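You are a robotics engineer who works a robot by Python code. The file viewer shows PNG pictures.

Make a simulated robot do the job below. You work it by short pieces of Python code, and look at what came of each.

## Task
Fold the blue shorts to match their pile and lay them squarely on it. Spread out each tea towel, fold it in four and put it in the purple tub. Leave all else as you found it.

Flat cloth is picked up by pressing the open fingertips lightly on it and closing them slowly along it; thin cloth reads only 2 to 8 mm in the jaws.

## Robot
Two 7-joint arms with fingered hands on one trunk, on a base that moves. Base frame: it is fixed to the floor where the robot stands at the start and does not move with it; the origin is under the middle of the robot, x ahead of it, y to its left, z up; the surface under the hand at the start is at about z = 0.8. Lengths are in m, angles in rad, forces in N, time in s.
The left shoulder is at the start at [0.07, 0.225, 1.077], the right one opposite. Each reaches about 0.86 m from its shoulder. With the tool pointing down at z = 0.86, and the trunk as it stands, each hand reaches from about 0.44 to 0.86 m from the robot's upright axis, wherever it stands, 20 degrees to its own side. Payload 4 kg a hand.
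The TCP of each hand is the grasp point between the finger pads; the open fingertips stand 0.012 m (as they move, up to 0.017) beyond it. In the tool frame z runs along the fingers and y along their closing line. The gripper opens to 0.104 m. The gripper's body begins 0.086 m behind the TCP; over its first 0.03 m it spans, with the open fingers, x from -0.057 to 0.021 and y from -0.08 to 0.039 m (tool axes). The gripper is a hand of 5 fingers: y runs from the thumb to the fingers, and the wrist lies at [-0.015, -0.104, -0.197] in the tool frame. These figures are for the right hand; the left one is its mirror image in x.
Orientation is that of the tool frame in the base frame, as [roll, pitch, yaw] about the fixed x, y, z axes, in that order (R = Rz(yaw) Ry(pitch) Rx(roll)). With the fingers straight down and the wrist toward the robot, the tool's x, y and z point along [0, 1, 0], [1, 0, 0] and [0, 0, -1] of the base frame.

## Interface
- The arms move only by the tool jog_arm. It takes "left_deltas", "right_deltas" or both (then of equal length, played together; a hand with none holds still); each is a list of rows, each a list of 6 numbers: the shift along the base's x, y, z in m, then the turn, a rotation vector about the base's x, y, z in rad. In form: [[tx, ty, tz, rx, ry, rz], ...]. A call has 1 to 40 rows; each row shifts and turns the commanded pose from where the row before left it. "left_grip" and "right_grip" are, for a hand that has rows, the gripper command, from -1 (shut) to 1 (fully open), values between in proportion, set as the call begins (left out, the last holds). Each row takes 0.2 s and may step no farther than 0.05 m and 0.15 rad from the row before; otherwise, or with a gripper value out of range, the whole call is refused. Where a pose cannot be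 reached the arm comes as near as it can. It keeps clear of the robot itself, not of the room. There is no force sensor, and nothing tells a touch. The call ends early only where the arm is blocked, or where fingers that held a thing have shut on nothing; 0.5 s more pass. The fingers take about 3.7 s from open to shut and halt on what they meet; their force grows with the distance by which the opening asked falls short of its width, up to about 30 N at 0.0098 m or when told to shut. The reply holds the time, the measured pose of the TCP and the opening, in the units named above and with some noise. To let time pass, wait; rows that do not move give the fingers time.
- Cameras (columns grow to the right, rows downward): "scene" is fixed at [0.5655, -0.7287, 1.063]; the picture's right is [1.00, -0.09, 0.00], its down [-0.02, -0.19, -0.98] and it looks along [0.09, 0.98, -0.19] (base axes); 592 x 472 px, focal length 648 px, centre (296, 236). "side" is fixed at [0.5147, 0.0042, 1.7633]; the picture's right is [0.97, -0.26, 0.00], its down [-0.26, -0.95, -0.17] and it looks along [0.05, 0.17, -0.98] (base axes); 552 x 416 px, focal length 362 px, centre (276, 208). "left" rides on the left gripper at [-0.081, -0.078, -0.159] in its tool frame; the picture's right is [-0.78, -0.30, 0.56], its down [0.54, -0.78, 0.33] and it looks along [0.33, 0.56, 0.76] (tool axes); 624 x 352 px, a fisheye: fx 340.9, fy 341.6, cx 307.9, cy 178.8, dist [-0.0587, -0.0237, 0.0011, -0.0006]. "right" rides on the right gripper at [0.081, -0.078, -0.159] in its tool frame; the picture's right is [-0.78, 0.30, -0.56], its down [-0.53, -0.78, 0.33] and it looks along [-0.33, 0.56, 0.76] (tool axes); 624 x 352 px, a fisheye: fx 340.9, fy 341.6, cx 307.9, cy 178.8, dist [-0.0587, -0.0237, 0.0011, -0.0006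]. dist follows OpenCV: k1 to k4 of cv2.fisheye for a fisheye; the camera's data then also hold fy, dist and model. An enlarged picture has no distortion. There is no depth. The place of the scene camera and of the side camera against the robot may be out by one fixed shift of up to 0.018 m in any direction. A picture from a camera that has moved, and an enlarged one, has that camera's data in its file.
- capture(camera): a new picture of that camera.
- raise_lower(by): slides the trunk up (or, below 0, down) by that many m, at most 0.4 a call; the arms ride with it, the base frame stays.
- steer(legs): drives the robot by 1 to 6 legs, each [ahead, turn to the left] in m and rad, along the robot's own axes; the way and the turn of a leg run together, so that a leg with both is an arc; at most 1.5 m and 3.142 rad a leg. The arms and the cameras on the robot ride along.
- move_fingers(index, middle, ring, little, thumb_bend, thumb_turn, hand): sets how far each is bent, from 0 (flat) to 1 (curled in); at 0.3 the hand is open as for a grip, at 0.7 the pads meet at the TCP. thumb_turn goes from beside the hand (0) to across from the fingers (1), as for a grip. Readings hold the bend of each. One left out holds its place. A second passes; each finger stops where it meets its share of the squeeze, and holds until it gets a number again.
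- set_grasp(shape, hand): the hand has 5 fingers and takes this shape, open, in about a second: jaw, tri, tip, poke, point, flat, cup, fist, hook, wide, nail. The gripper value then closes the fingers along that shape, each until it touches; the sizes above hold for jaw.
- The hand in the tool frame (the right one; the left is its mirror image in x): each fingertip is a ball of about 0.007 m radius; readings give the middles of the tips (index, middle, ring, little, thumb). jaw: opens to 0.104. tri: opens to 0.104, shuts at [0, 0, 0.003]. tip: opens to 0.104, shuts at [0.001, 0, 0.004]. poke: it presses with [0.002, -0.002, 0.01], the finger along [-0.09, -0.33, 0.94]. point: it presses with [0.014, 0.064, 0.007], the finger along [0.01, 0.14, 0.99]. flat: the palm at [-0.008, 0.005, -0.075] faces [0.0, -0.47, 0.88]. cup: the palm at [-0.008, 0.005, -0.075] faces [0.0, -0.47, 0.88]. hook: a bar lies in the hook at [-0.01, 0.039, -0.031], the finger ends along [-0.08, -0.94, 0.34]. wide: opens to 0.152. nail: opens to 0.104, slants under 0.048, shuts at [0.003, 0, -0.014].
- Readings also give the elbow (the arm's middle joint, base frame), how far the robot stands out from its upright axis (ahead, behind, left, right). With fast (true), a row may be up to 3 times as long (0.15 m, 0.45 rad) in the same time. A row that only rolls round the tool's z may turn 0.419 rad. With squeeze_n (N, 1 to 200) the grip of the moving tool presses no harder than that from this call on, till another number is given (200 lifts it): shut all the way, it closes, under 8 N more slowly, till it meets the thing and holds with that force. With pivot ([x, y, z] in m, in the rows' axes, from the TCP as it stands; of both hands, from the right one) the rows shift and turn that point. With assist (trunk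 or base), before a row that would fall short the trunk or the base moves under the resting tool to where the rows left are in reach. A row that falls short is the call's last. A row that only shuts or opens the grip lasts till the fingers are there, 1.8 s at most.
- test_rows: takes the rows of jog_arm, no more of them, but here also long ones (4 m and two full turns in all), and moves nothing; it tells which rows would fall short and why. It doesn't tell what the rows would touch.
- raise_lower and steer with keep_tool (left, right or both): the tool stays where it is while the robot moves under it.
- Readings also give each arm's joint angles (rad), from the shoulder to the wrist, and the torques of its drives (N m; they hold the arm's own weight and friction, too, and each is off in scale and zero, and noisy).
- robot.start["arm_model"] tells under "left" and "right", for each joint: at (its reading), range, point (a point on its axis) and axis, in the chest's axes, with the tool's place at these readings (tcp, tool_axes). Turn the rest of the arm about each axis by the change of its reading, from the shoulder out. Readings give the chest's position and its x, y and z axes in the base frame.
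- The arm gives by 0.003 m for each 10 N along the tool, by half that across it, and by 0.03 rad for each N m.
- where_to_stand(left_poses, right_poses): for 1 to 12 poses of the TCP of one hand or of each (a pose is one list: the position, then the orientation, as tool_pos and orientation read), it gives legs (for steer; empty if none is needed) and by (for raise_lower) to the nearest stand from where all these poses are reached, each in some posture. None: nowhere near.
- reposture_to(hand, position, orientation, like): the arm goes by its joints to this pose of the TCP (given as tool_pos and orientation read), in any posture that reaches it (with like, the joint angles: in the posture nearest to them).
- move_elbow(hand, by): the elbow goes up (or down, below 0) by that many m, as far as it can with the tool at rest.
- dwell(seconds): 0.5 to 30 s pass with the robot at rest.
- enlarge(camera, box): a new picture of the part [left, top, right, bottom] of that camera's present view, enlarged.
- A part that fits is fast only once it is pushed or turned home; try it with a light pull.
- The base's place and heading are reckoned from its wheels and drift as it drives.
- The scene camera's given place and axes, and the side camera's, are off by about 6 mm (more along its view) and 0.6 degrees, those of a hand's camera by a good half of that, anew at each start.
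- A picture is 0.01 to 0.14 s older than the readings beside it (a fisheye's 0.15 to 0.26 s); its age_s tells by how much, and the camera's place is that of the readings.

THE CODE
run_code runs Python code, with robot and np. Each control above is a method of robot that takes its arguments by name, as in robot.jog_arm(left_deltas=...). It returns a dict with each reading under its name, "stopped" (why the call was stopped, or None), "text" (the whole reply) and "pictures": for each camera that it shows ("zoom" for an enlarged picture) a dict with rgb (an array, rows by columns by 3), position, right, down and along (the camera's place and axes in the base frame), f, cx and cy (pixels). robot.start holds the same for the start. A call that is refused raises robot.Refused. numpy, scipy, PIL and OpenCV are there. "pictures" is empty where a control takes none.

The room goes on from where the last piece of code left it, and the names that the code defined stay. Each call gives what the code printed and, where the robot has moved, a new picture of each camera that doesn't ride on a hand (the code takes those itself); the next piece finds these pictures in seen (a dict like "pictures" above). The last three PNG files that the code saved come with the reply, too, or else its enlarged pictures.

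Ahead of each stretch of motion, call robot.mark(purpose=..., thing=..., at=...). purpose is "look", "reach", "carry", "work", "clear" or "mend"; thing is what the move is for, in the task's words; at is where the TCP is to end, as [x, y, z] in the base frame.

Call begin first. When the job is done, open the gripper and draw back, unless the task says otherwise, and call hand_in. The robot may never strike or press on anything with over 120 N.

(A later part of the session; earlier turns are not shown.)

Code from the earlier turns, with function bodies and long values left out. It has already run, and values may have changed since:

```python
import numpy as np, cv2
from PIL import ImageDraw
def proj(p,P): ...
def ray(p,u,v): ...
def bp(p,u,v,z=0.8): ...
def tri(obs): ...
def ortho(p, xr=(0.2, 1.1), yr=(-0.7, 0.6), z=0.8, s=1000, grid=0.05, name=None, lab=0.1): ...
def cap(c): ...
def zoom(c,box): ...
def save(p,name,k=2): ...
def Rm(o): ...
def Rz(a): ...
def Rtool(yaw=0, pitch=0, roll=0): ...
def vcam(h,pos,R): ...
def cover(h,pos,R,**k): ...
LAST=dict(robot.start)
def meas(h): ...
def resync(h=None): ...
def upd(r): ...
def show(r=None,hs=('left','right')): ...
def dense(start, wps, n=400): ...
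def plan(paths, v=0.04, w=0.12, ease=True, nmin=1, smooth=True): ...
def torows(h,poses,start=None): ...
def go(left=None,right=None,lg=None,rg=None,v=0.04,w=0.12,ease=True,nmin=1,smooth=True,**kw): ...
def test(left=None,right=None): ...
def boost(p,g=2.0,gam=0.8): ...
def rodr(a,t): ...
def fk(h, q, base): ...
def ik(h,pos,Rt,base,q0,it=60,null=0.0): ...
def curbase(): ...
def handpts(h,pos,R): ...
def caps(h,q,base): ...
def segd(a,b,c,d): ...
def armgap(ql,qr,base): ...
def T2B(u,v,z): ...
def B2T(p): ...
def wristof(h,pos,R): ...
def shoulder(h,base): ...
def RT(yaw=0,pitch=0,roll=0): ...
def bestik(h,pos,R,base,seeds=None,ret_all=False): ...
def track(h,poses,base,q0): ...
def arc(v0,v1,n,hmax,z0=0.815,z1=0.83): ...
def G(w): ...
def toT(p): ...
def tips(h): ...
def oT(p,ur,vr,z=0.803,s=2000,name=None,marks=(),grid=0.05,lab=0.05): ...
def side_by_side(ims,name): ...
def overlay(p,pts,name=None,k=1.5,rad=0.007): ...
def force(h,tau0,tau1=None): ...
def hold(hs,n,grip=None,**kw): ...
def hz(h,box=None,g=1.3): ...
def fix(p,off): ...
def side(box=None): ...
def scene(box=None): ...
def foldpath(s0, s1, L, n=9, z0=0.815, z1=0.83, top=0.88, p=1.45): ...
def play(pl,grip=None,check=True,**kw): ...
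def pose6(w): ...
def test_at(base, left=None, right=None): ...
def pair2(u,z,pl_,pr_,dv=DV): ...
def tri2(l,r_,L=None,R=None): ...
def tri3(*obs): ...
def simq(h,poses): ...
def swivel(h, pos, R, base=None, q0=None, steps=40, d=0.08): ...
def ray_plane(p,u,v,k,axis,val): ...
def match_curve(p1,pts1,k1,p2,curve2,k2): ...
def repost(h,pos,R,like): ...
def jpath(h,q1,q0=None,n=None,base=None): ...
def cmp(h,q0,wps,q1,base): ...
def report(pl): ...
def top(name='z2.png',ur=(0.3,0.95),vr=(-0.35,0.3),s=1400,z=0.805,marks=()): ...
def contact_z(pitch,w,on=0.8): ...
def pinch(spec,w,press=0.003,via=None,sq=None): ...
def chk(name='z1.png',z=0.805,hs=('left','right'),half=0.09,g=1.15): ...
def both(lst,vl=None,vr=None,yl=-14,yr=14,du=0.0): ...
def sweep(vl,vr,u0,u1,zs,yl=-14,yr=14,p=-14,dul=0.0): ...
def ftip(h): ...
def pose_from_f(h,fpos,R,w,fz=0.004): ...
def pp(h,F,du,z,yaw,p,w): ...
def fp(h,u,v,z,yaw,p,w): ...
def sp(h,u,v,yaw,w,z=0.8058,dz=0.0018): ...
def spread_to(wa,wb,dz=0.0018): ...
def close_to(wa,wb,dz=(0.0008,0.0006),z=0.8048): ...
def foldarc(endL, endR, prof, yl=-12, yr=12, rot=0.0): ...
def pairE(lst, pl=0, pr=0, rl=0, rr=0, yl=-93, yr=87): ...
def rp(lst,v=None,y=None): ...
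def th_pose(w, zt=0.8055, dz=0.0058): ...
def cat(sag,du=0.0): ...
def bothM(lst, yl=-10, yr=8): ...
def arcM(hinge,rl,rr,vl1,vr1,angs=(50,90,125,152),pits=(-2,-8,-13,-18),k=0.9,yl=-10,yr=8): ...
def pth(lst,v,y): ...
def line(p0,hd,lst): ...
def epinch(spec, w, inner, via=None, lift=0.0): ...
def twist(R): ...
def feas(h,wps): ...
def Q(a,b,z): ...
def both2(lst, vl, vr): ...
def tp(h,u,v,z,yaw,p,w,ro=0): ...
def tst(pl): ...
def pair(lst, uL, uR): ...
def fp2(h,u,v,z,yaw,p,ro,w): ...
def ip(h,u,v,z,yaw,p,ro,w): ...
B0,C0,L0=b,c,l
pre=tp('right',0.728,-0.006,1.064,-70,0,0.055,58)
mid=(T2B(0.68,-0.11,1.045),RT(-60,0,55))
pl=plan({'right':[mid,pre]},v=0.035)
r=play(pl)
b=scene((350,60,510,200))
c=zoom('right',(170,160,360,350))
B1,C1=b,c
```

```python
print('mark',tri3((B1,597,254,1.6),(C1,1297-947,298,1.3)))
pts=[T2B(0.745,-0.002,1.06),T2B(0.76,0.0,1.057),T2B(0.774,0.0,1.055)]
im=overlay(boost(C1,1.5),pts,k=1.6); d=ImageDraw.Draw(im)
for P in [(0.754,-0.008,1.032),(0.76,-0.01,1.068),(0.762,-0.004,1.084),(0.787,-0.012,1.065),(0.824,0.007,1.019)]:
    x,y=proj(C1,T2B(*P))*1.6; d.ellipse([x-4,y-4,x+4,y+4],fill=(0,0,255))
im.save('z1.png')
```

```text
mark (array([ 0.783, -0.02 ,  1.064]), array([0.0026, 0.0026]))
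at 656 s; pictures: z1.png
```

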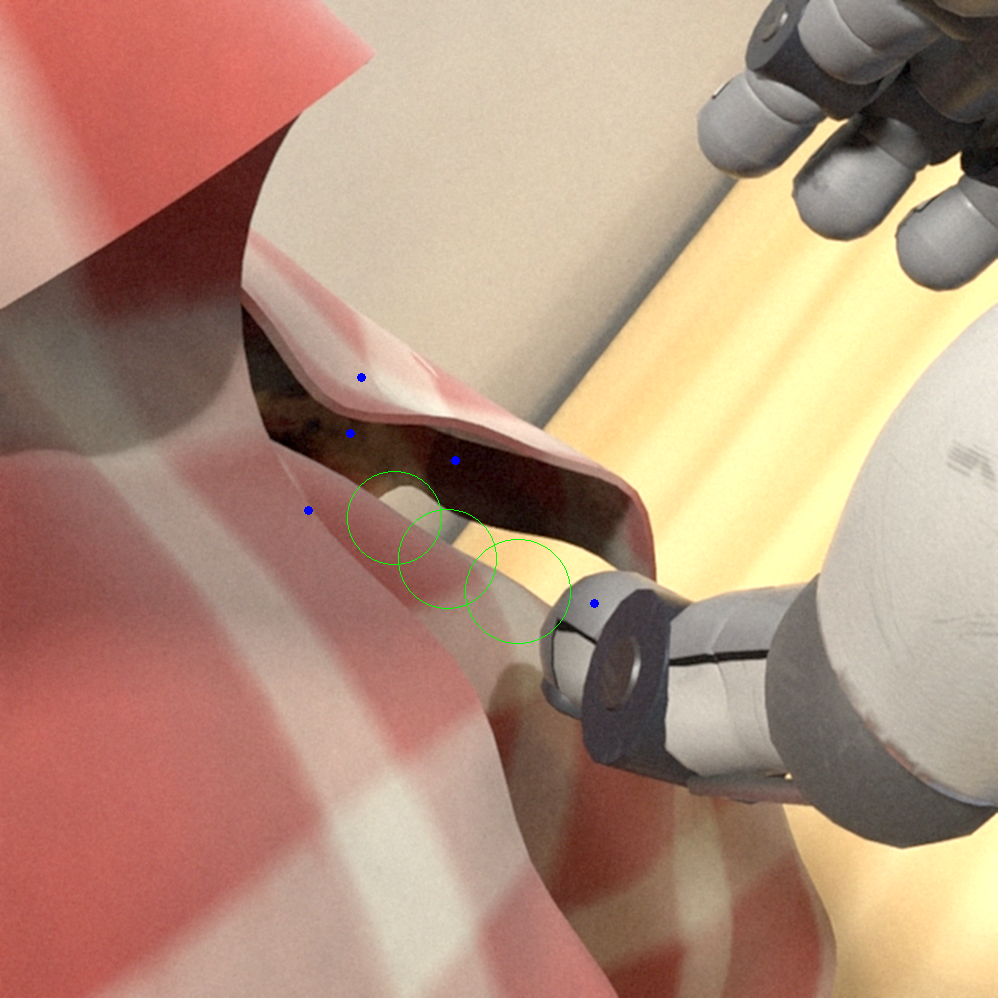

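```python
g=tp('right',0.772,-0.007,1.054,-70,0,0.055,58)
r=go(right=[g],v=0.02); show(r,('right',))
b=scene((380,60,510,180)); c=zoom('right',(190,170,370,350))
side_by_side([overlay(boost(b,1.4),tips('right'),k=1.6),overlay(boost(c,1.5),tips('right'),k=1.3)],'z1.png')
```

```text
t 657.4 stopped: None base [0.0964, -0.1605, -0.067] chest z 1.2856
  right [ 0.7765 -0.0866  1.0563] err [-1.   1.3  0.7] 0.3deg w 0.0532 q [1.121, -0.216, -1.386, 1.079, -0.08, -1.623, 2.78] elb [0.445, -0.318, 1.151]
at 658 s; pictures: scene, side, z1.png
```

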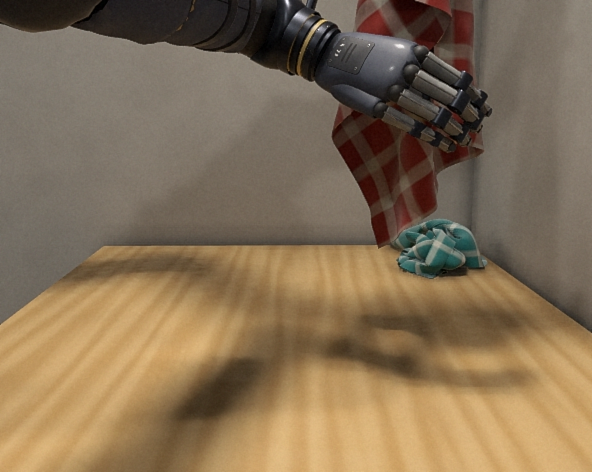

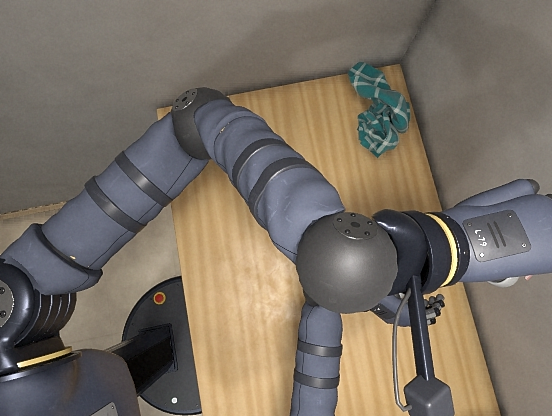

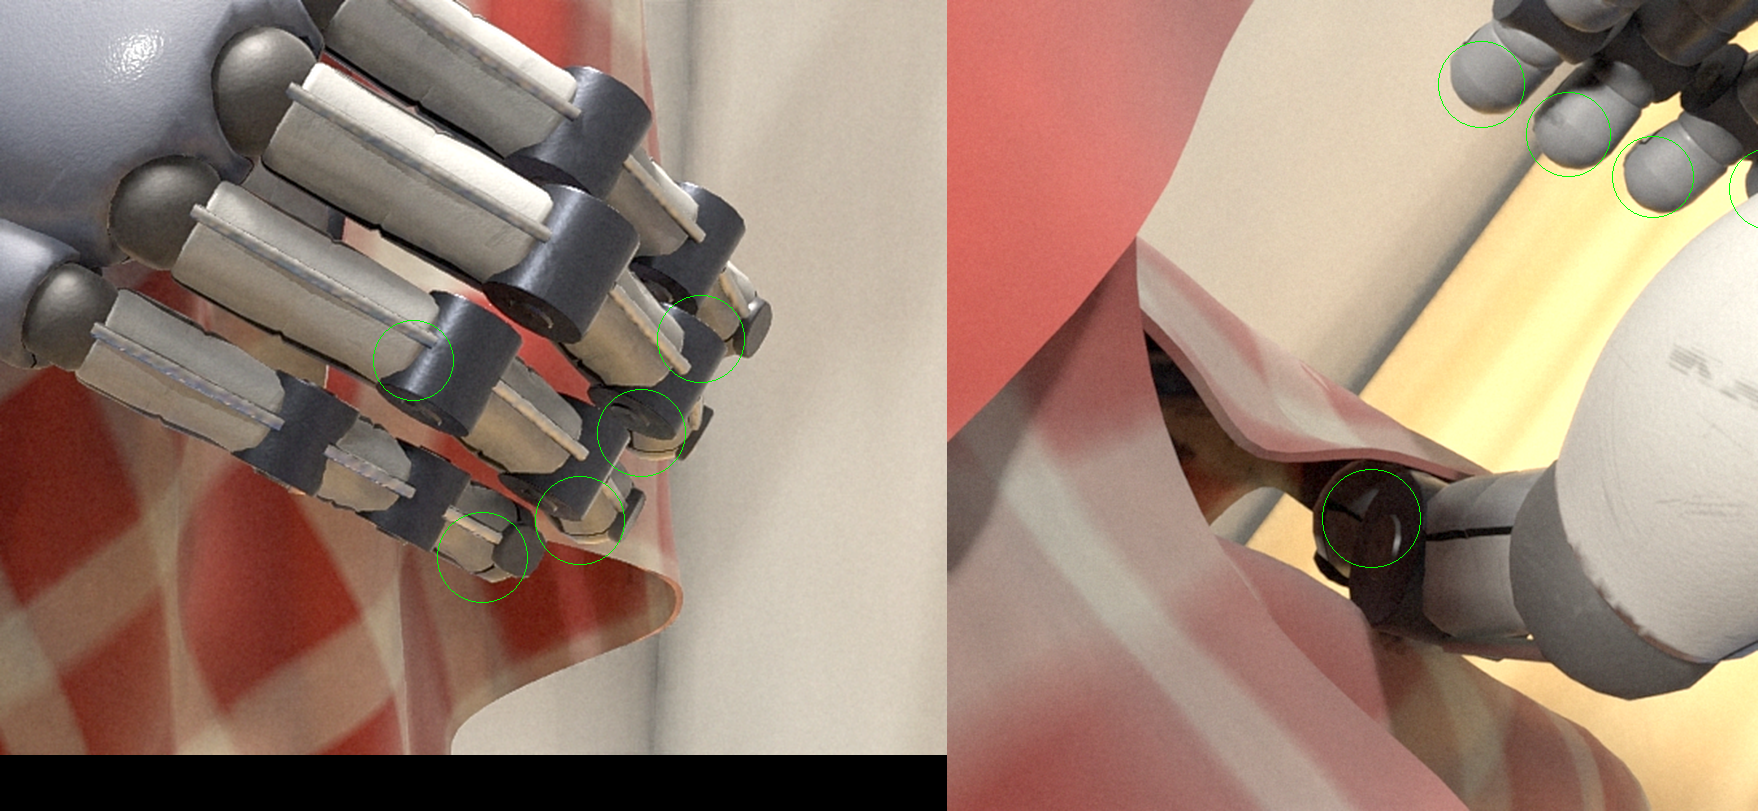

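```python
g2=tp('right',0.778,-0.008,1.054,-70,0,0.004,58)
r=play(plan({'right':[g2]},nmin=10,ease=False),{'right':-1},check=False); 
if LAST['right_gripper_width']>0.006: hold(['right'],2)
show(None,('right',)); print(np.array(LAST['right_fingertips']))
b=scene((380,60,510,180)); c=zoom('right',(214,150,394,330))
side_by_side([overlay(boost(b,1.4),tips('right'),k=1.6),overlay(boost(c,1.6),[],k=1.3)],'z1.png')
```

```text
t 661.7 stopped: None base [0.0964, -0.1605, -0.067] chest z 1.2847
  right [ 0.7753 -0.0635  1.0564] err [-0.9  1.3  0.8] 0.3deg w 0.0 q [1.141, -0.293, -1.408, 0.983, -0.059, -1.607, 2.801] elb [0.442, -0.294, 1.159]
[[ 0.0069  0.0048  0.0049]
 [-0.0117  0.0024  0.0051]
 [-0.0282  0.     -0.0003]
 [-0.0428  0.0103 -0.0116]
 [-0.0007 -0.0088  0.0046]]
at 662 s; pictures: scene, side, z1.png
```

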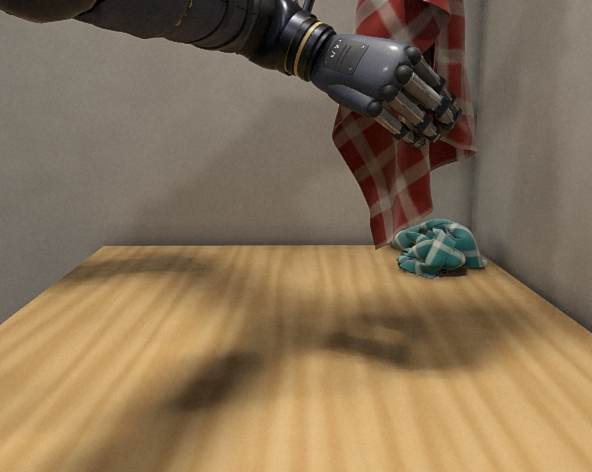

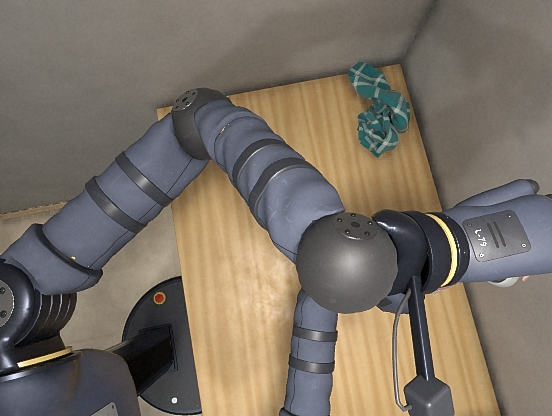

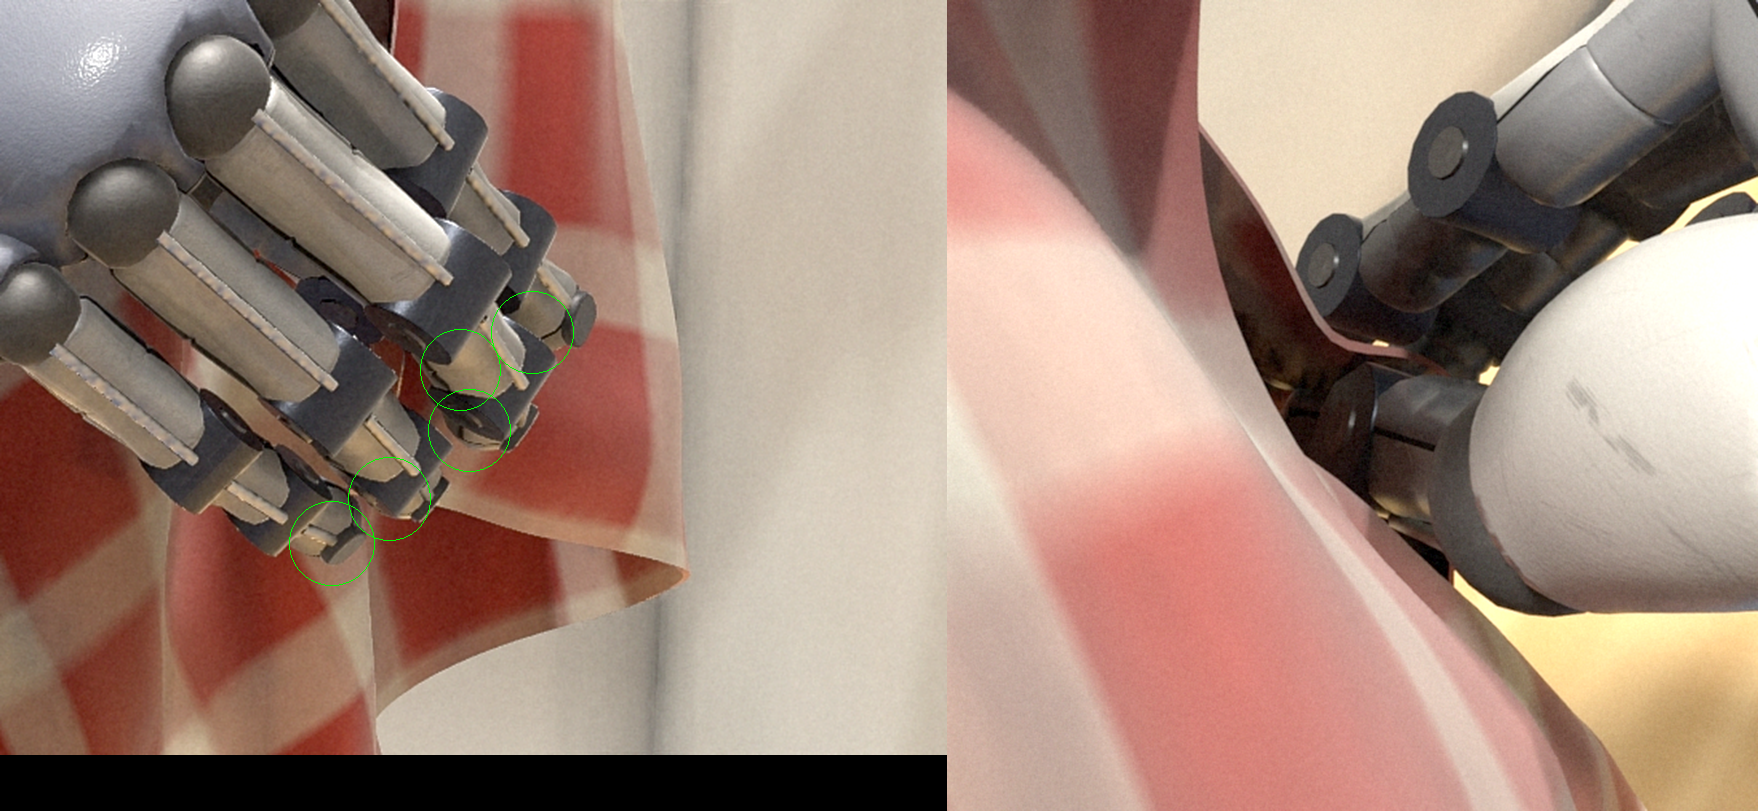

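```python
Lw=[(T2B(0.76,0.03,1.36),RT(8,35,-14)),(T2B(0.74,0.04,1.25),RT(20,25,-22)),(T2B(0.67,-0.04,1.15),RT(42,12,-40)),(T2B(0.625,-0.15,1.10),RT(58,0,-54))]
Rw=[(T2B(0.775,-0.11,1.085),RT(-52,8,46)),(T2B(0.76,-0.245,1.19),RT(-20,24,22)),(T2B(0.73,-0.27,1.32),RT(5,38,3)),(T2B(0.715,-0.275,1.40),RT(15,43,-3))]
pl=plan({'left':Lw,'right':Rw},v=0.035,w=0.12); report(pl); print(tst(pl)); print(twist(Rw[-1][1]))
print([round(np.linalg.norm(a[0]-c[0]),3) for a,c in zip(pl['left'],pl['right'])])
```

```text
left 18 rows; ikerr 0.0003 elbow end [0.42 0.13 1.07] minz 1.07 max v 0.3 wrist minz 1.2 q end [ 0.81  0.24 -1.17  2.14 -0.23 -1.98  2.37] margin [1.42 0.64 1.39 0.27 2.2  0.03 0.64] max step 0.16
right 18 rows; ikerr 0.0001 elbow end [ 0.41 -0.6   1.36] minz 1.16 max v -0.29 wrist minz 1.15 q end [ 1.88  0.8  -1.32  1.97  0.77 -1.14  1.06] margin [1.09 0.19 1.15 0.52 2.09 0.39 0.27] max step 0.18
span [0.281 0.339] gap 0.095
every row is in reach
left fingertips at the last pose, as now bent (base frame): [[0.623, -0.189, 1.103], [0.615, -0.182, 1.088], [0.603, -0.177, 1.077], [0.586, -0.166, 1.072], [0.61, -0.197, 1.096]]
right fingertips at the last pose, as now bent (base frame
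13.818040435064114
[np.float64(0.339), np.float64(0.327), np.float64(0.316), np.float64(0.306), np.float64(0.297), np.float64(0.292), np.float64(0.29), np.float64(0.291), np.float64(0.292), np.float64(0.289), np.float64(0.282), np.float64(0.281), np.float64(0.286), np.float64(0.296), np.float64(0.307), np.float64(0.32), np.float64(0.332), np.float64(0.337)]
at 663 s; pictures: scene, side
```

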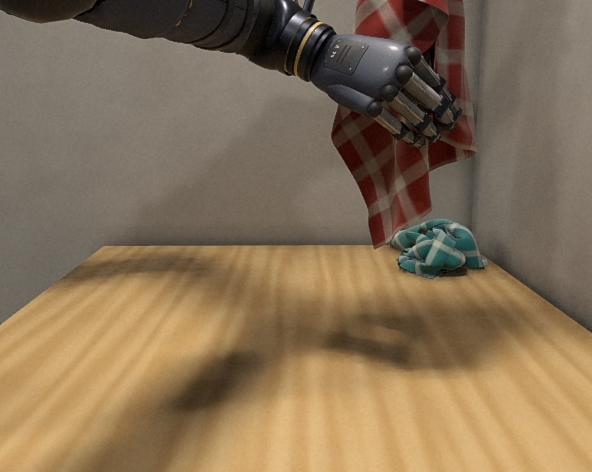

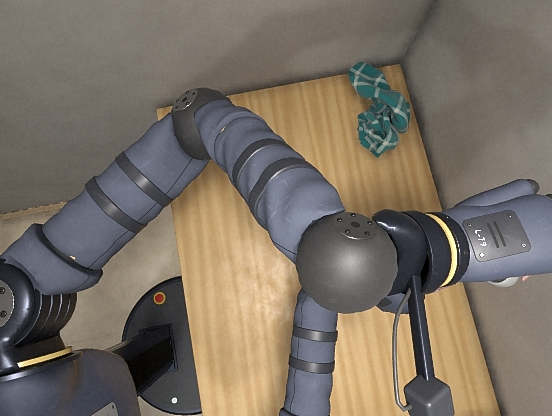

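```python
robot.mark(purpose='work',thing='red tea towel, spread out',at=list(T2B(0.77,-0.26,1.22)))
Lw=[(T2B(0.765,0.03,1.355),RT(8,35,-14)),(T2B(0.76,0.065,1.24),RT(15,25,-18))]
Rw=[(T2B(0.778,-0.12,1.09),RT(-52,8,46)),(T2B(0.77,-0.26,1.21),RT(-15,26,18))]
pl=plan({'left':Lw,'right':Rw},v=0.035,w=0.12); report(pl)
r=play(pl); show(r)
a=side(); b=scene()
side_by_side([overlay(a,[],k=1.5),overlay(boost(b,1.2),[],k=1.5)],'z1.png')
side_by_side([hz('left'),hz('right')],'z2.png')
side_by_side([overlay(boost(cap('left'),1.2),[],k=1.5),overlay(boost(cap('right'),1.2),[],k=1.5)],'z3.png')
```

```text
left 11 rows; ikerr 0.0003 elbow end [0.4  0.31 1.22] minz 1.22 max v 0.31 wrist minz 1.36 q end [ 1.24  0.85 -0.88  1.9   0.63 -1.29  1.16] margin [1.42 1.05 1.68 0.61 2.21 0.6  1.84] max step 0.04
right 11 rows; ikerr 0.0001 elbow end [ 0.45 -0.56  1.28] minz 1.16 max v -0.29 wrist minz 1.15 q end [ 1.55  0.65 -1.41  1.84  0.53 -1.28  1.57] margin [1.41 0.2  1.15 0.67 2.33 0.39 0.26] max step 0.18
span [0.295 0.337] gap 0.128
t 665.5 stopped: None base [0.0964, -0.1605, -0.067] chest z 1.2834
  left [0.7619 0.0194 1.2396] err [-0.7  0.9 -0.4] 0.1deg w 0.0 q [1.227, 0.848, -0.869, 1.902, 0.628, -1.299, 1.155] elb [0.416, 0.282, 1.218]
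  right [ 0.7514 -0.3052  1.2108] err [-1.3  1.3  0.8] 0.4deg w 0.0 q [1.587, 0.653, -1.445, 1.843, 0.555, -1.274, 1.595] elb [0.414, -0.592, 1.29]
at 668 s; pictures: scene, side, z1.png, z2.png, z3.png
```

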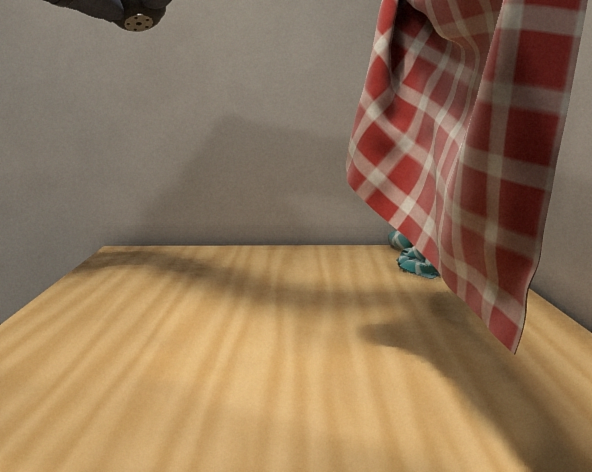

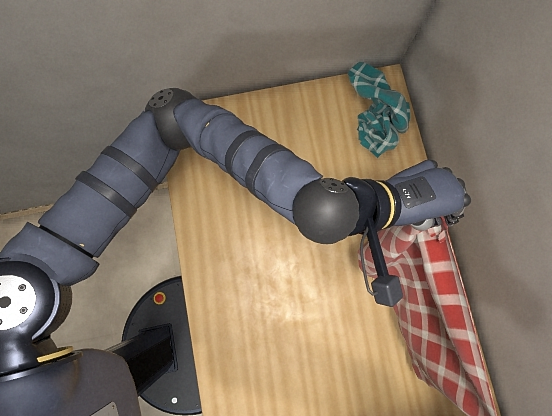

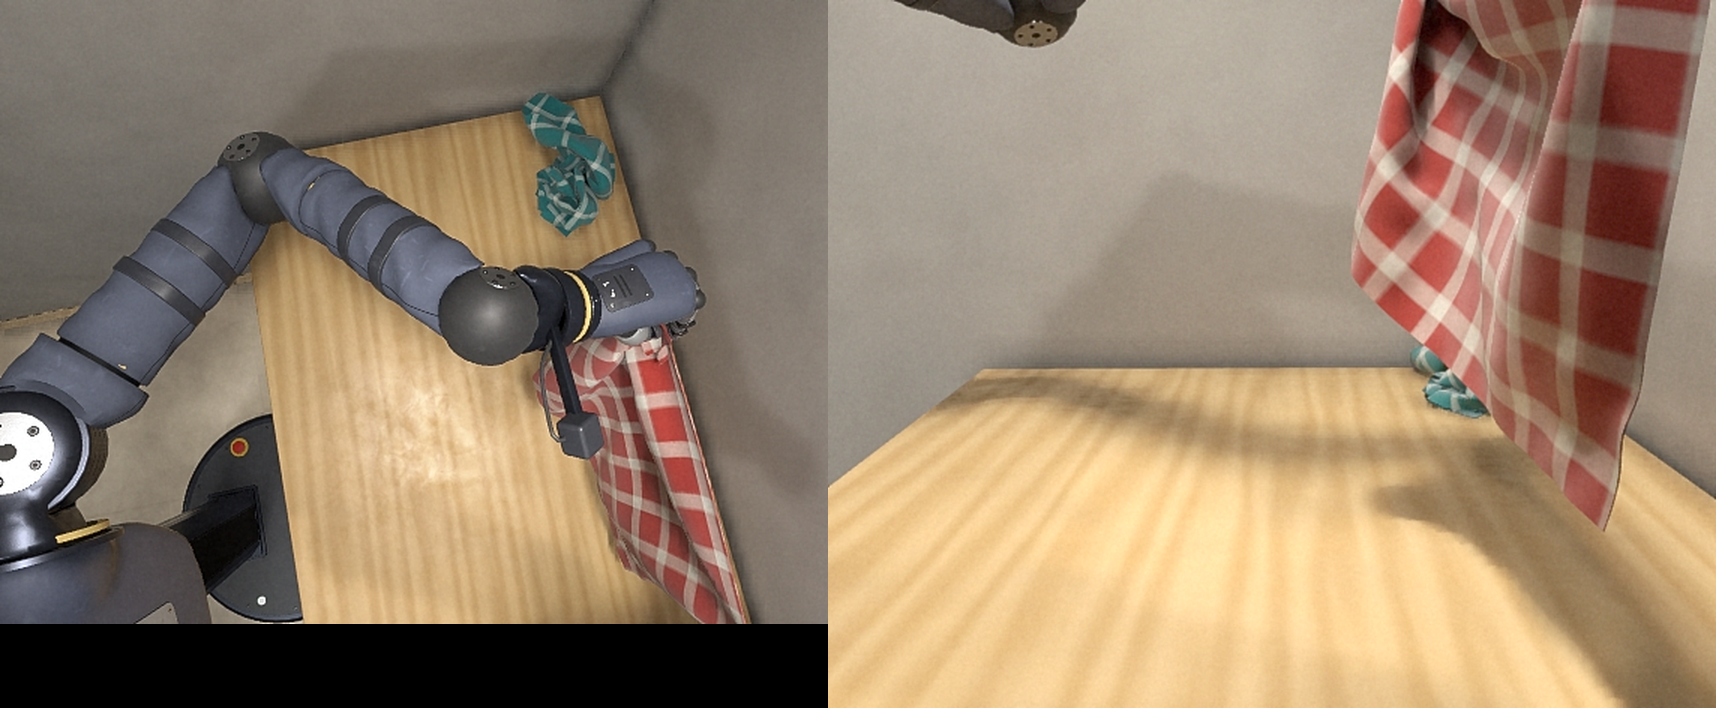

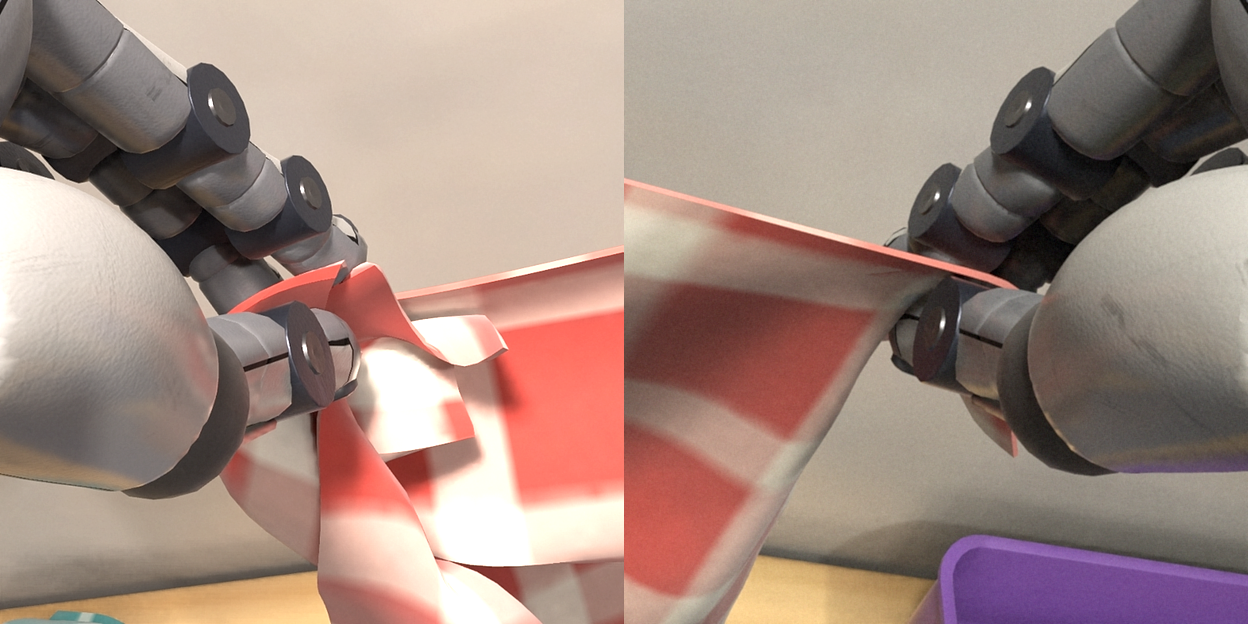

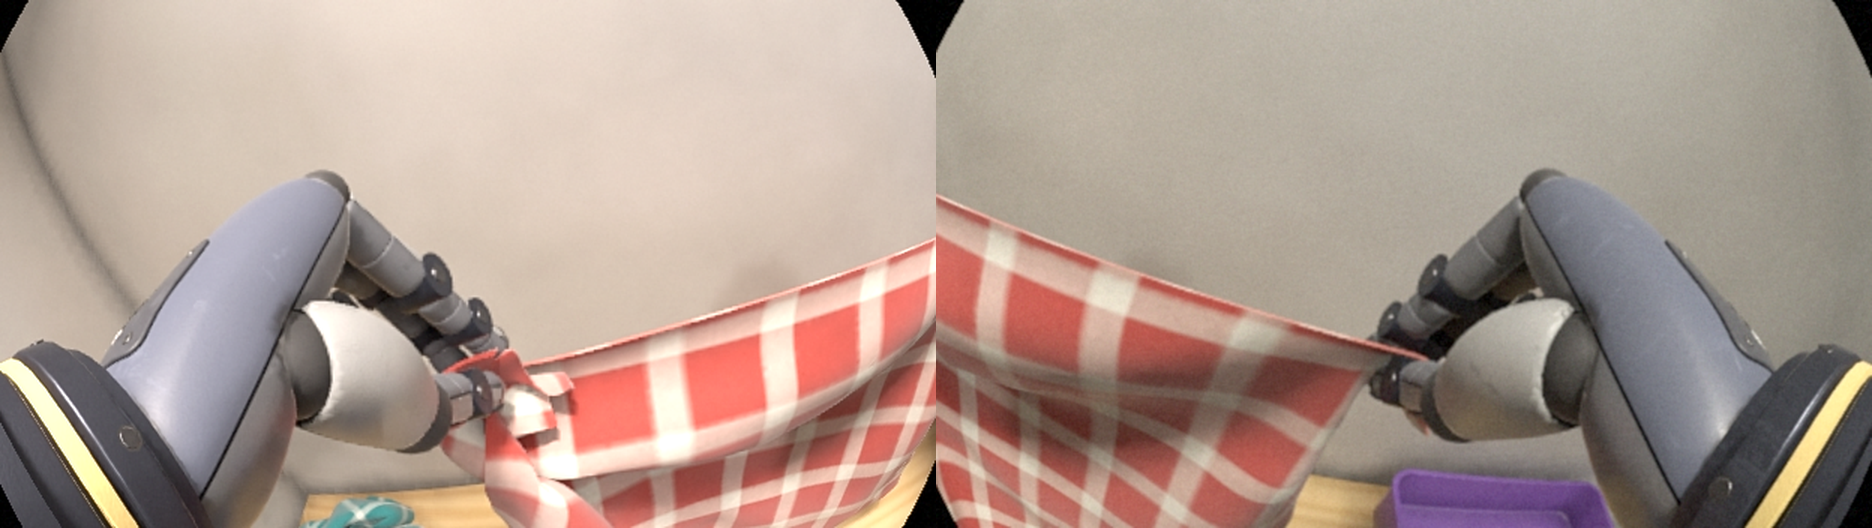

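```python
Lw=[(T2B(0.73,-0.02,1.17),RT(35,14,-35)),(T2B(0.675,-0.145,1.125),RT(52,2,-50))]
Rw=[(T2B(0.76,-0.27,1.33),RT(2,35,3)),(T2B(0.745,-0.275,1.41),RT(10,40,-2))]
pl=plan({'left':Lw,'right':Rw},v=0.035,w=0.12); report(pl); print(twist(Rw[-1][1]))
r=play(pl); show(r)
robot.mark(purpose='clear',thing='red tea towel',at=list(T2B(0.63,-0.10,1.03)))
hold(['left'],4,{'left':G(0.055)},check=False)
r=go(left=[(T2B(0.645,-0.115,1.09),RT(52,0,-52)),(T2B(0.62,-0.10,1.01),RT(52,0,-54))],v=0.03); show(r)
upd(robot.dwell(seconds=1.0))
a=side(); b=scene(); c=cap('left')
side_by_side([overlay(a,[],k=1.5),overlay(boost(b,1.3),[],k=1.5)],'z1.png')
side_by_side([overlay(boost(c,1.2),[],k=2),hz('right')],'z2.png')
```

```text
left 9 rows; ikerr 0.0 elbow end [0.44 0.14 1.09] minz 1.09 max v 0.3 wrist minz 1.24 q end [ 0.91  0.27 -1.06  2.04 -0.05 -1.84  2.2 ] margin [1.76 0.67 1.51 0.45 2.27 0.17 0.8 ] max step 0.15
right 9 rows; ikerr 0.0002 elbow end [ 0.42 -0.58  1.38] minz 1.3 max v -0.57 wrist minz 1.35 q end [ 1.93  0.71 -1.36  1.81  0.81 -1.18  1.05] margin [1.04 1.06 1.12 0.67 2.05 0.74 1.46] max step 0.1
span [0.298 0.321] gap 0.11
9.271995402524581
t 670.7 stopped: None base [0.0964, -0.1605, -0.067] chest z 1.285
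  left [ 0.6639 -0.1861  1.1254] err [-1.  -0.2  0.4] 0.2deg w 0.0 q [0.906, 0.271, -1.058, 2.047, -0.056, -1.841, 2.203] elb [0.445, 0.114, 1.094]
  right [ 0.7262 -0.3189  1.4092] err [-0.6  1.1 -0.8] 0.4deg w 0.0 q [1.916, 0.707, -1.346, 1.813, 0.806, -1.196, 1.049] elb [0.385, -0.604, 1.379]
t 674.7 stopped: None base [0.0964, -0.1605, -0.067] chest z 1.285
  left [ 0.6126 -0.1377  1.0088] err [-0.1 -0.  -1.2] 0.2deg w 0.0546 q [0.6, 0.513, -1.19, 2.169, -0.295, -1.607, 2.44] elb [0.364, 0.194, 1.044]
  right [ 0.726  -0.3194  1.4102] err [-0.8  0.6  0.2] 0.3deg w 0.0 q [1.92, 0.705, -1.346, 1.81, 0.812, -1.199, 1.04] elb [0.385, -0.604, 1.38]
at 678 s; pictures: scene, side, z1.png, z2.png
```

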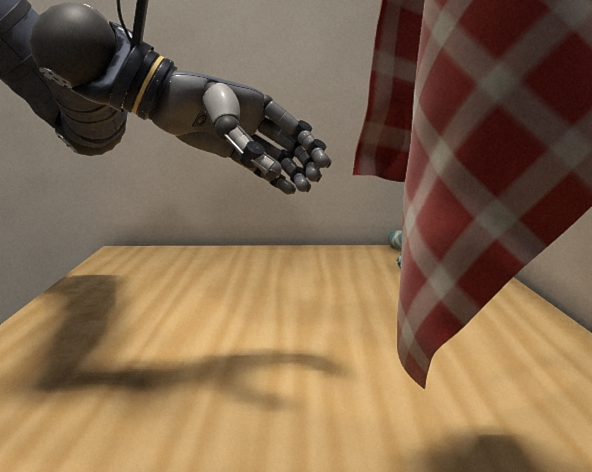

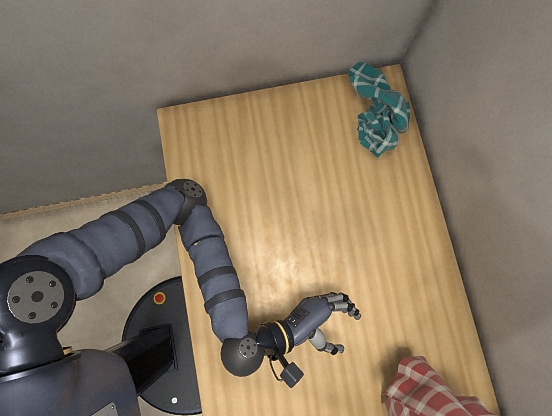

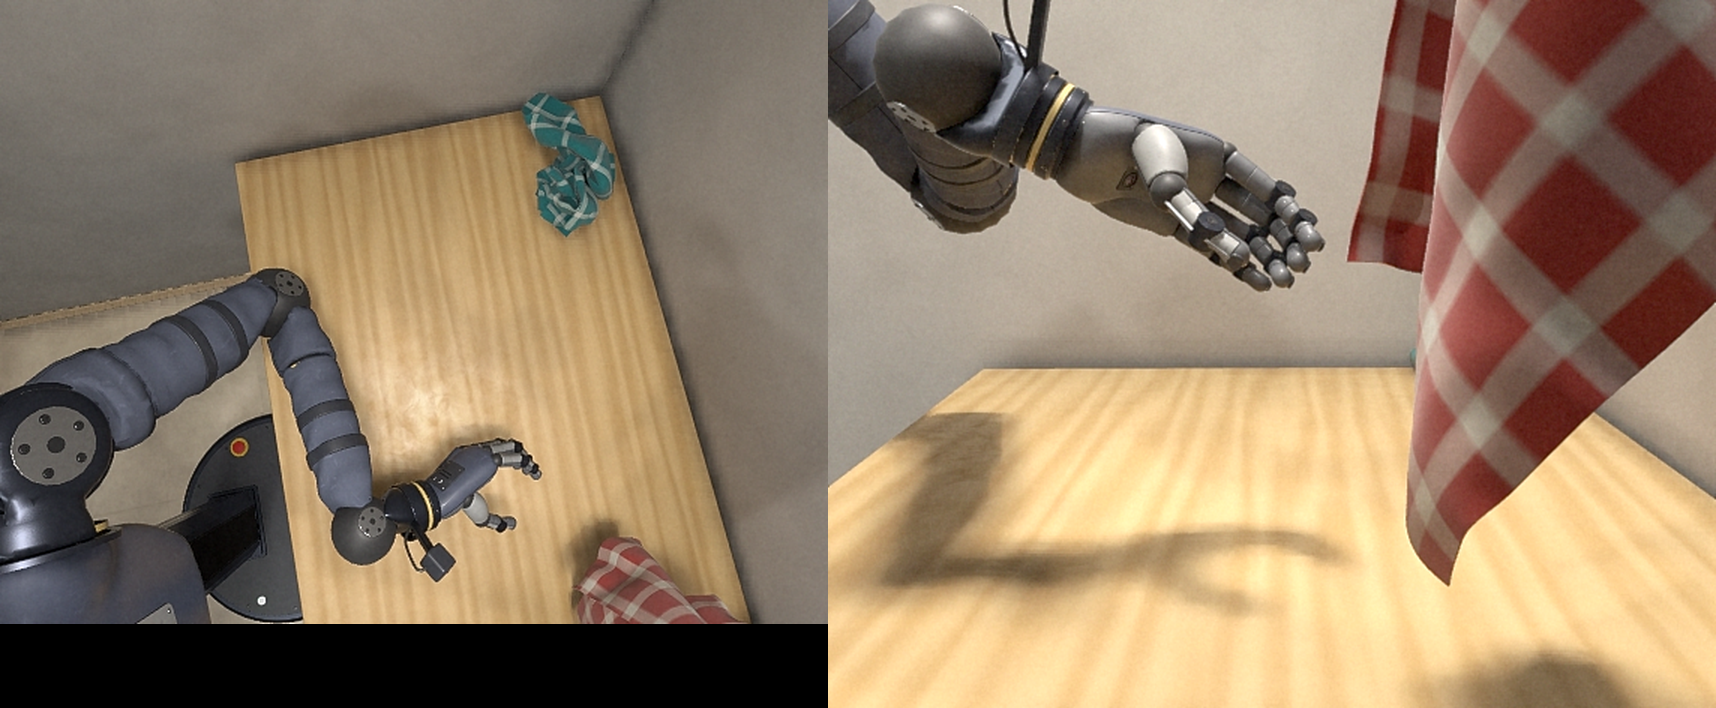

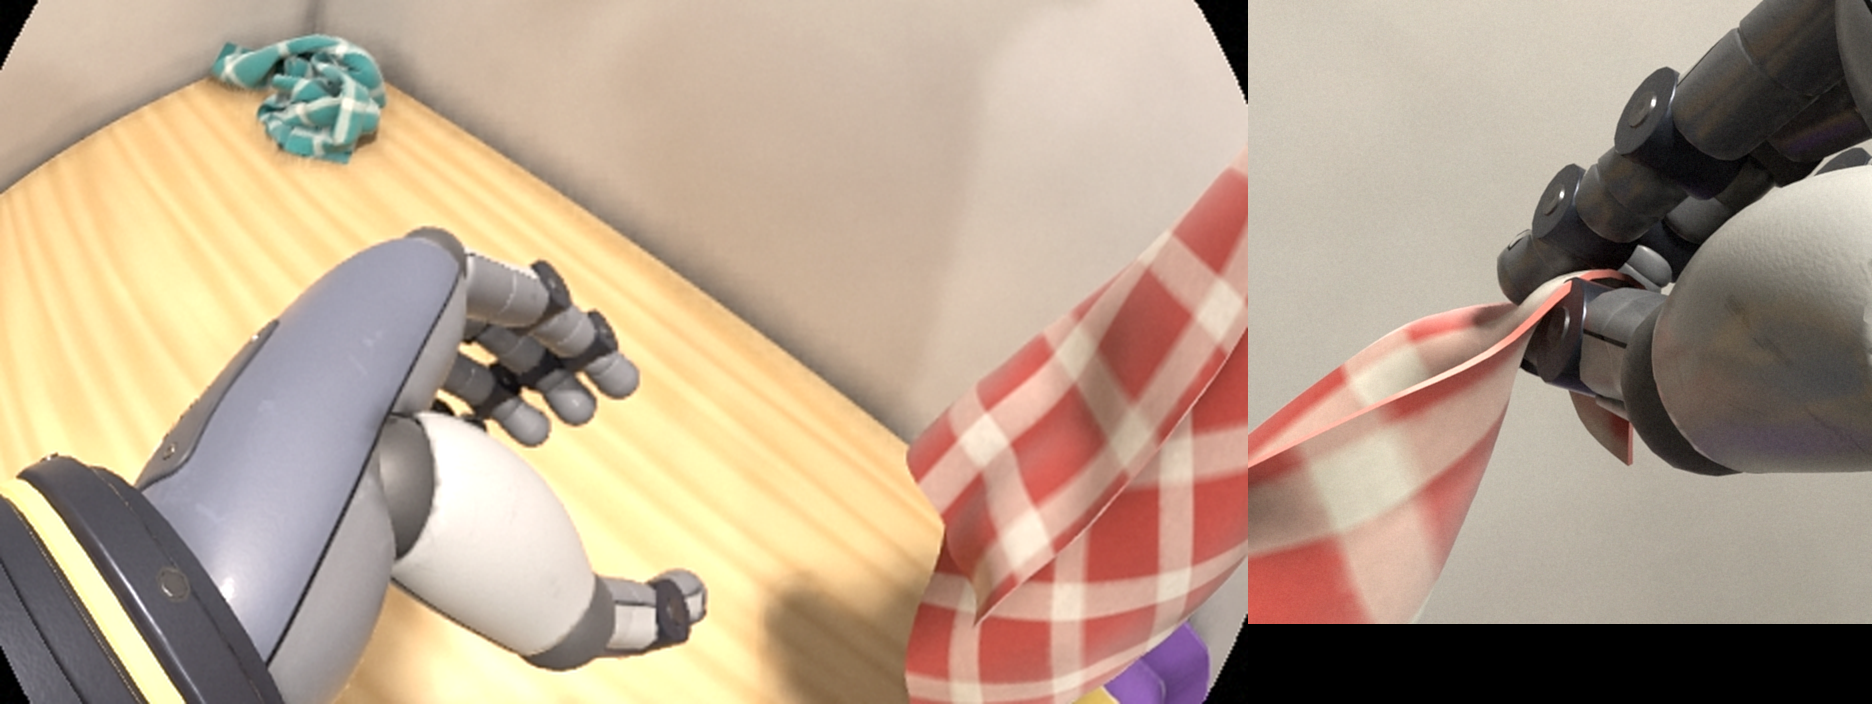

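```python
b=scene((320,70,450,200)); c=zoom('left',(430,180,600,350)); a=side((365,335,465,416))
B1,C1,A1=b,c,a
side_by_side([overlay(boost(b,1.8),[],k=1.4),overlay(boost(c,1.2),[],k=1.1)],'z1.png')
overlay(boost(a,1.3),[],'z2.png',k=1.5)
```

```text
at 679 s; pictures: z1.png, z2.png
```

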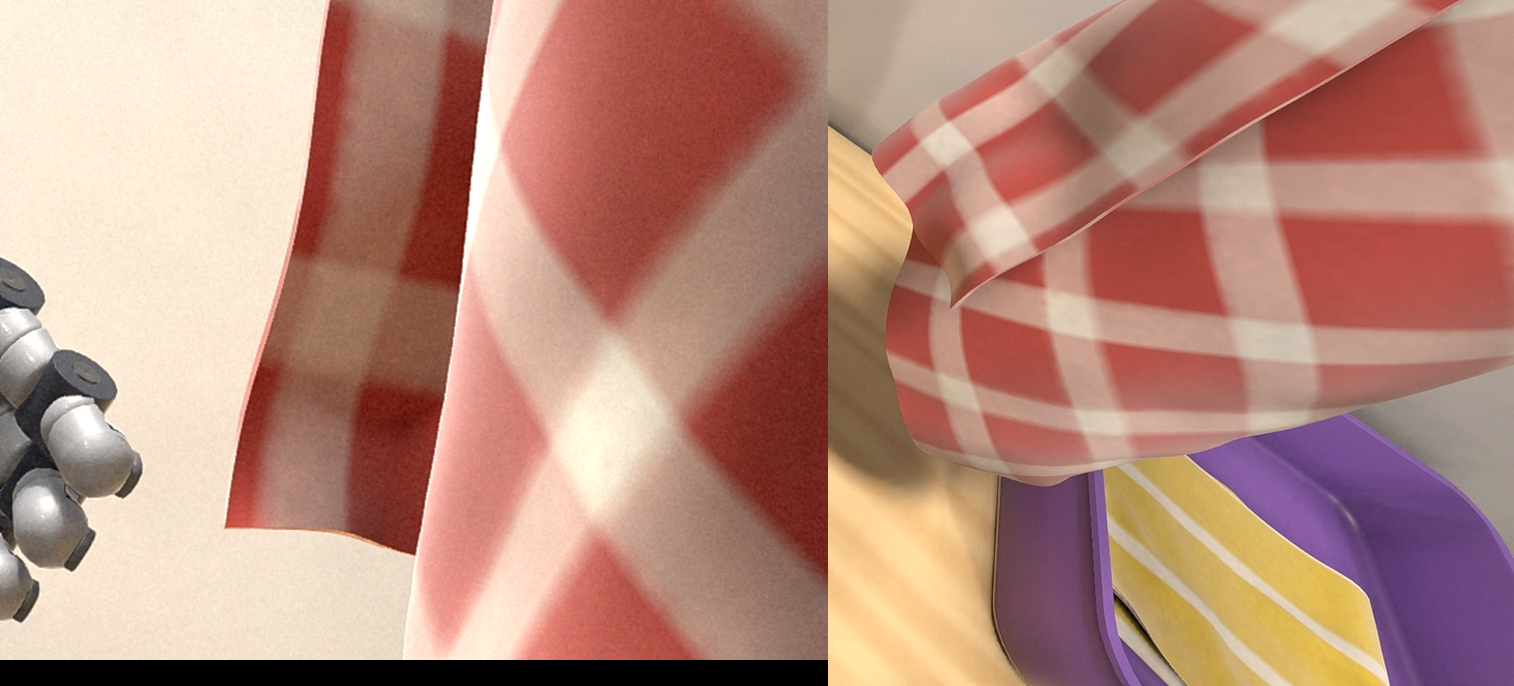

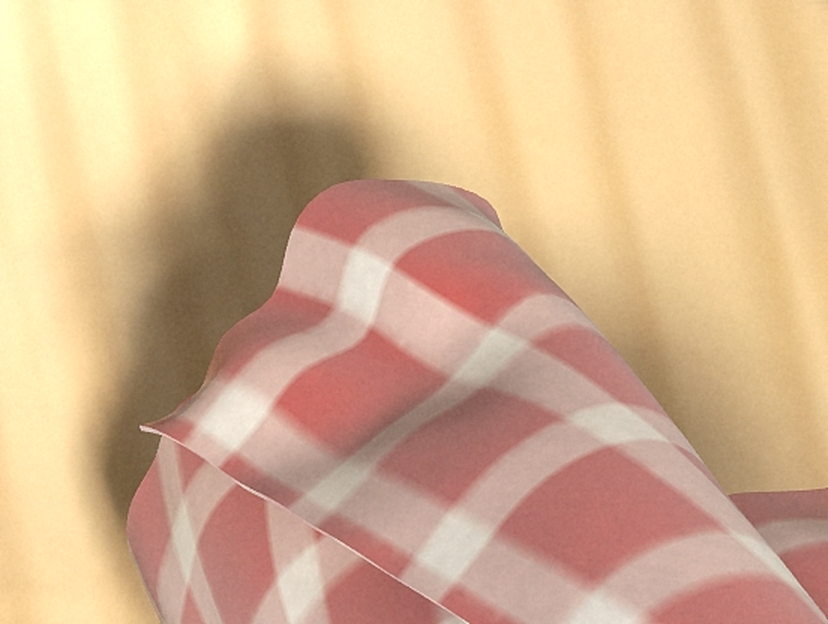

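```python
print('C1',tri3((B1,226,527,1.4),(C1,951-828,308,1.1),(A1,140,428,1.5)))
print('x1',tri3((B1,315,322,1.4),(C1,1003-828,233,1.1),(A1,235,415,1.5)))
print('x2',tri3((C1,943-828,142,1.1),(A1,362,282,1.5)))
print('x1 up',tri3((C1,1137-828,150,1.1),(A1,335,487,1.5)))
print('x1 up2',tri3((C1,1320-828,25,1.1),(A1,450,552,1.5)))
print('x2 up',tri3((C1,1055-828,72,1.1),(A1,490,358,1.5)))
print('bulk',tri3((C1,1068-828,310,1.1),(A1,300,580,1.5)))
print('bulk2',tri3((C1,948-828,288,1.1),(A1,182,535,1.5)))
```

```text
C1 (array([ 0.653, -0.22 ,  1.016]), array([0.0031, 0.0004, 0.0028]))
x1 (array([ 0.668, -0.212,  1.046]), array([0.001 , 0.001 , 0.0014]))
x2 (array([ 0.707, -0.191,  1.038]), array([0.0001, 0.0001]))
x1 up (array([ 0.674, -0.213,  1.094]), array([0.0003, 0.0003]))
x1 up2 (array([ 0.682, -0.212,  1.14 ]), array([0.0007, 0.0007]))
x2 up (array([ 0.718, -0.198,  1.083]), array([0.0003, 0.0003]))
bulk (array([ 0.677, -0.257,  1.027]), array([0.0002, 0.0002]))
bulk2 (array([ 0.658, -0.232,  1.017]), array([0.0137, 0.0137]))
at 679 s; pictures: none, as the robot has not moved
```

```python
for hd in (-10,-15,-20,-25):
    e,m,q=feas('left',[(T2B(0.645,-0.163,1.04),RT(90+hd,0,-58)),(T2B(0.71,-0.18,1.038),RT(90+hd,0,-58))]); print(hd,round(e,4),round(m,2),q.round(2))
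Lw=[(T2B(0.64,-0.158,1.04),RT(68,0,-58))]
Rw=[(T2B(0.76,-0.275,1.41),RT(-20,40,-2))]
pl=plan({'left':Lw,'right':Rw},v=0.02,w=0.09); report(pl); print(tst(pl))
```

```text
-10 0.0001 0.0 [ 0.72 -0.09 -1.08  1.5  -0.58 -1.86  2.55]
-15 0.0001 0.02 [ 0.76 -0.01 -1.14  1.57 -0.48 -1.83  2.56]
-20 0.0002 0.1 [ 0.76  0.04 -1.15  1.64 -0.44 -1.77  2.53]
-25 0.0002 0.16 [ 0.75  0.1  -1.15  1.69 -0.4  -1.7   2.5 ]
left 7 rows; ikerr 0.0002 elbow end [0.39 0.1  1.03] minz 1.03 max v 0.21 wrist minz 1.12 q end [ 0.67  0.15 -1.21  1.93 -0.49 -1.91  2.51] margin [1.76 0.55 1.35 0.36 2.37 0.1  0.49] max step 0.06
right 7 rows; ikerr 0.0003 elbow end [ 0.46 -0.49  1.41] minz 1.38 max v -0.49 wrist minz 1.49 q end [ 1.99  0.41 -1.47  1.62  0.61 -1.7   1.33] margin [0.97 0.81 1.09 0.71 2.09 0.3  1.67] max step 0.09
span [0.406 0.45 ] gap 0.211
every row is in reach
left fingertips at the last pose, as now bent (base frame): [[0.649, -0.169, 1.043], [0.641, -0.164, 1.028], [0.631, -0.159, 1.017], [0.615, -0.149, 1.01], [0.615, -0.23, 1.038]]
right fingertips at the last pose, as now bent (base frame)
at 679 s; pictures: scene, side
```

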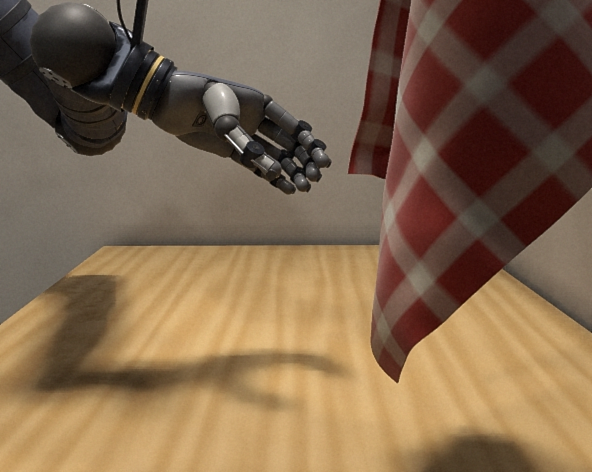

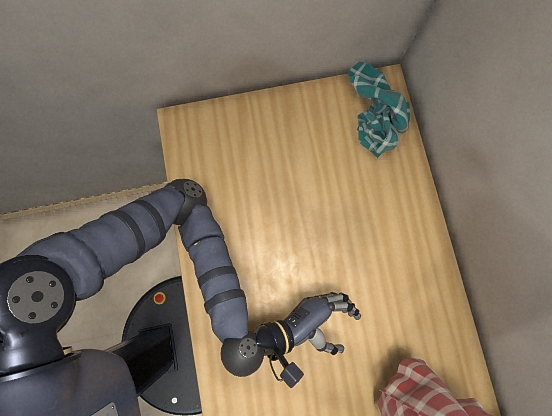

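```python
robot.mark(purpose='reach',thing='red tea towel, second corner',at=list(T2B(0.72,-0.18,1.038)))
r=play(pl); show(r)
upd(robot.dwell(seconds=2.0))
b=scene((320,70,480,210)); c=zoom('left',(300,170,480,350)); a=side((345,315,465,416))
B1,C1,A1=b,c,a
side_by_side([overlay(boost(b,1.8),[],k=1.4),overlay(boost(c,1.2),[],k=1.1)],'z1.png')
overlay(boost(a,1.3),[],'z2.png',k=1.5)
```

```text
t 680.9 stopped: None base [0.0964, -0.1605, -0.067] chest z 1.2842
  left [ 0.6284 -0.1968  1.0393] err [-0.8 -0.  -0.7] 0.2deg w 0.0546 q [0.62, 0.127, -1.171, 1.925, -0.543, -1.887, 2.459] elb [0.38, 0.071, 1.02]
  right [ 0.7404 -0.3201  1.4105] err [-1.4  0.8  0.5] 0.2deg w 0.0 q [1.997, 0.407, -1.47, 1.62, 0.618, -1.705, 1.332] elb [0.427, -0.52, 1.414]
at 684 s; pictures: scene, side, z1.png, z2.png
```

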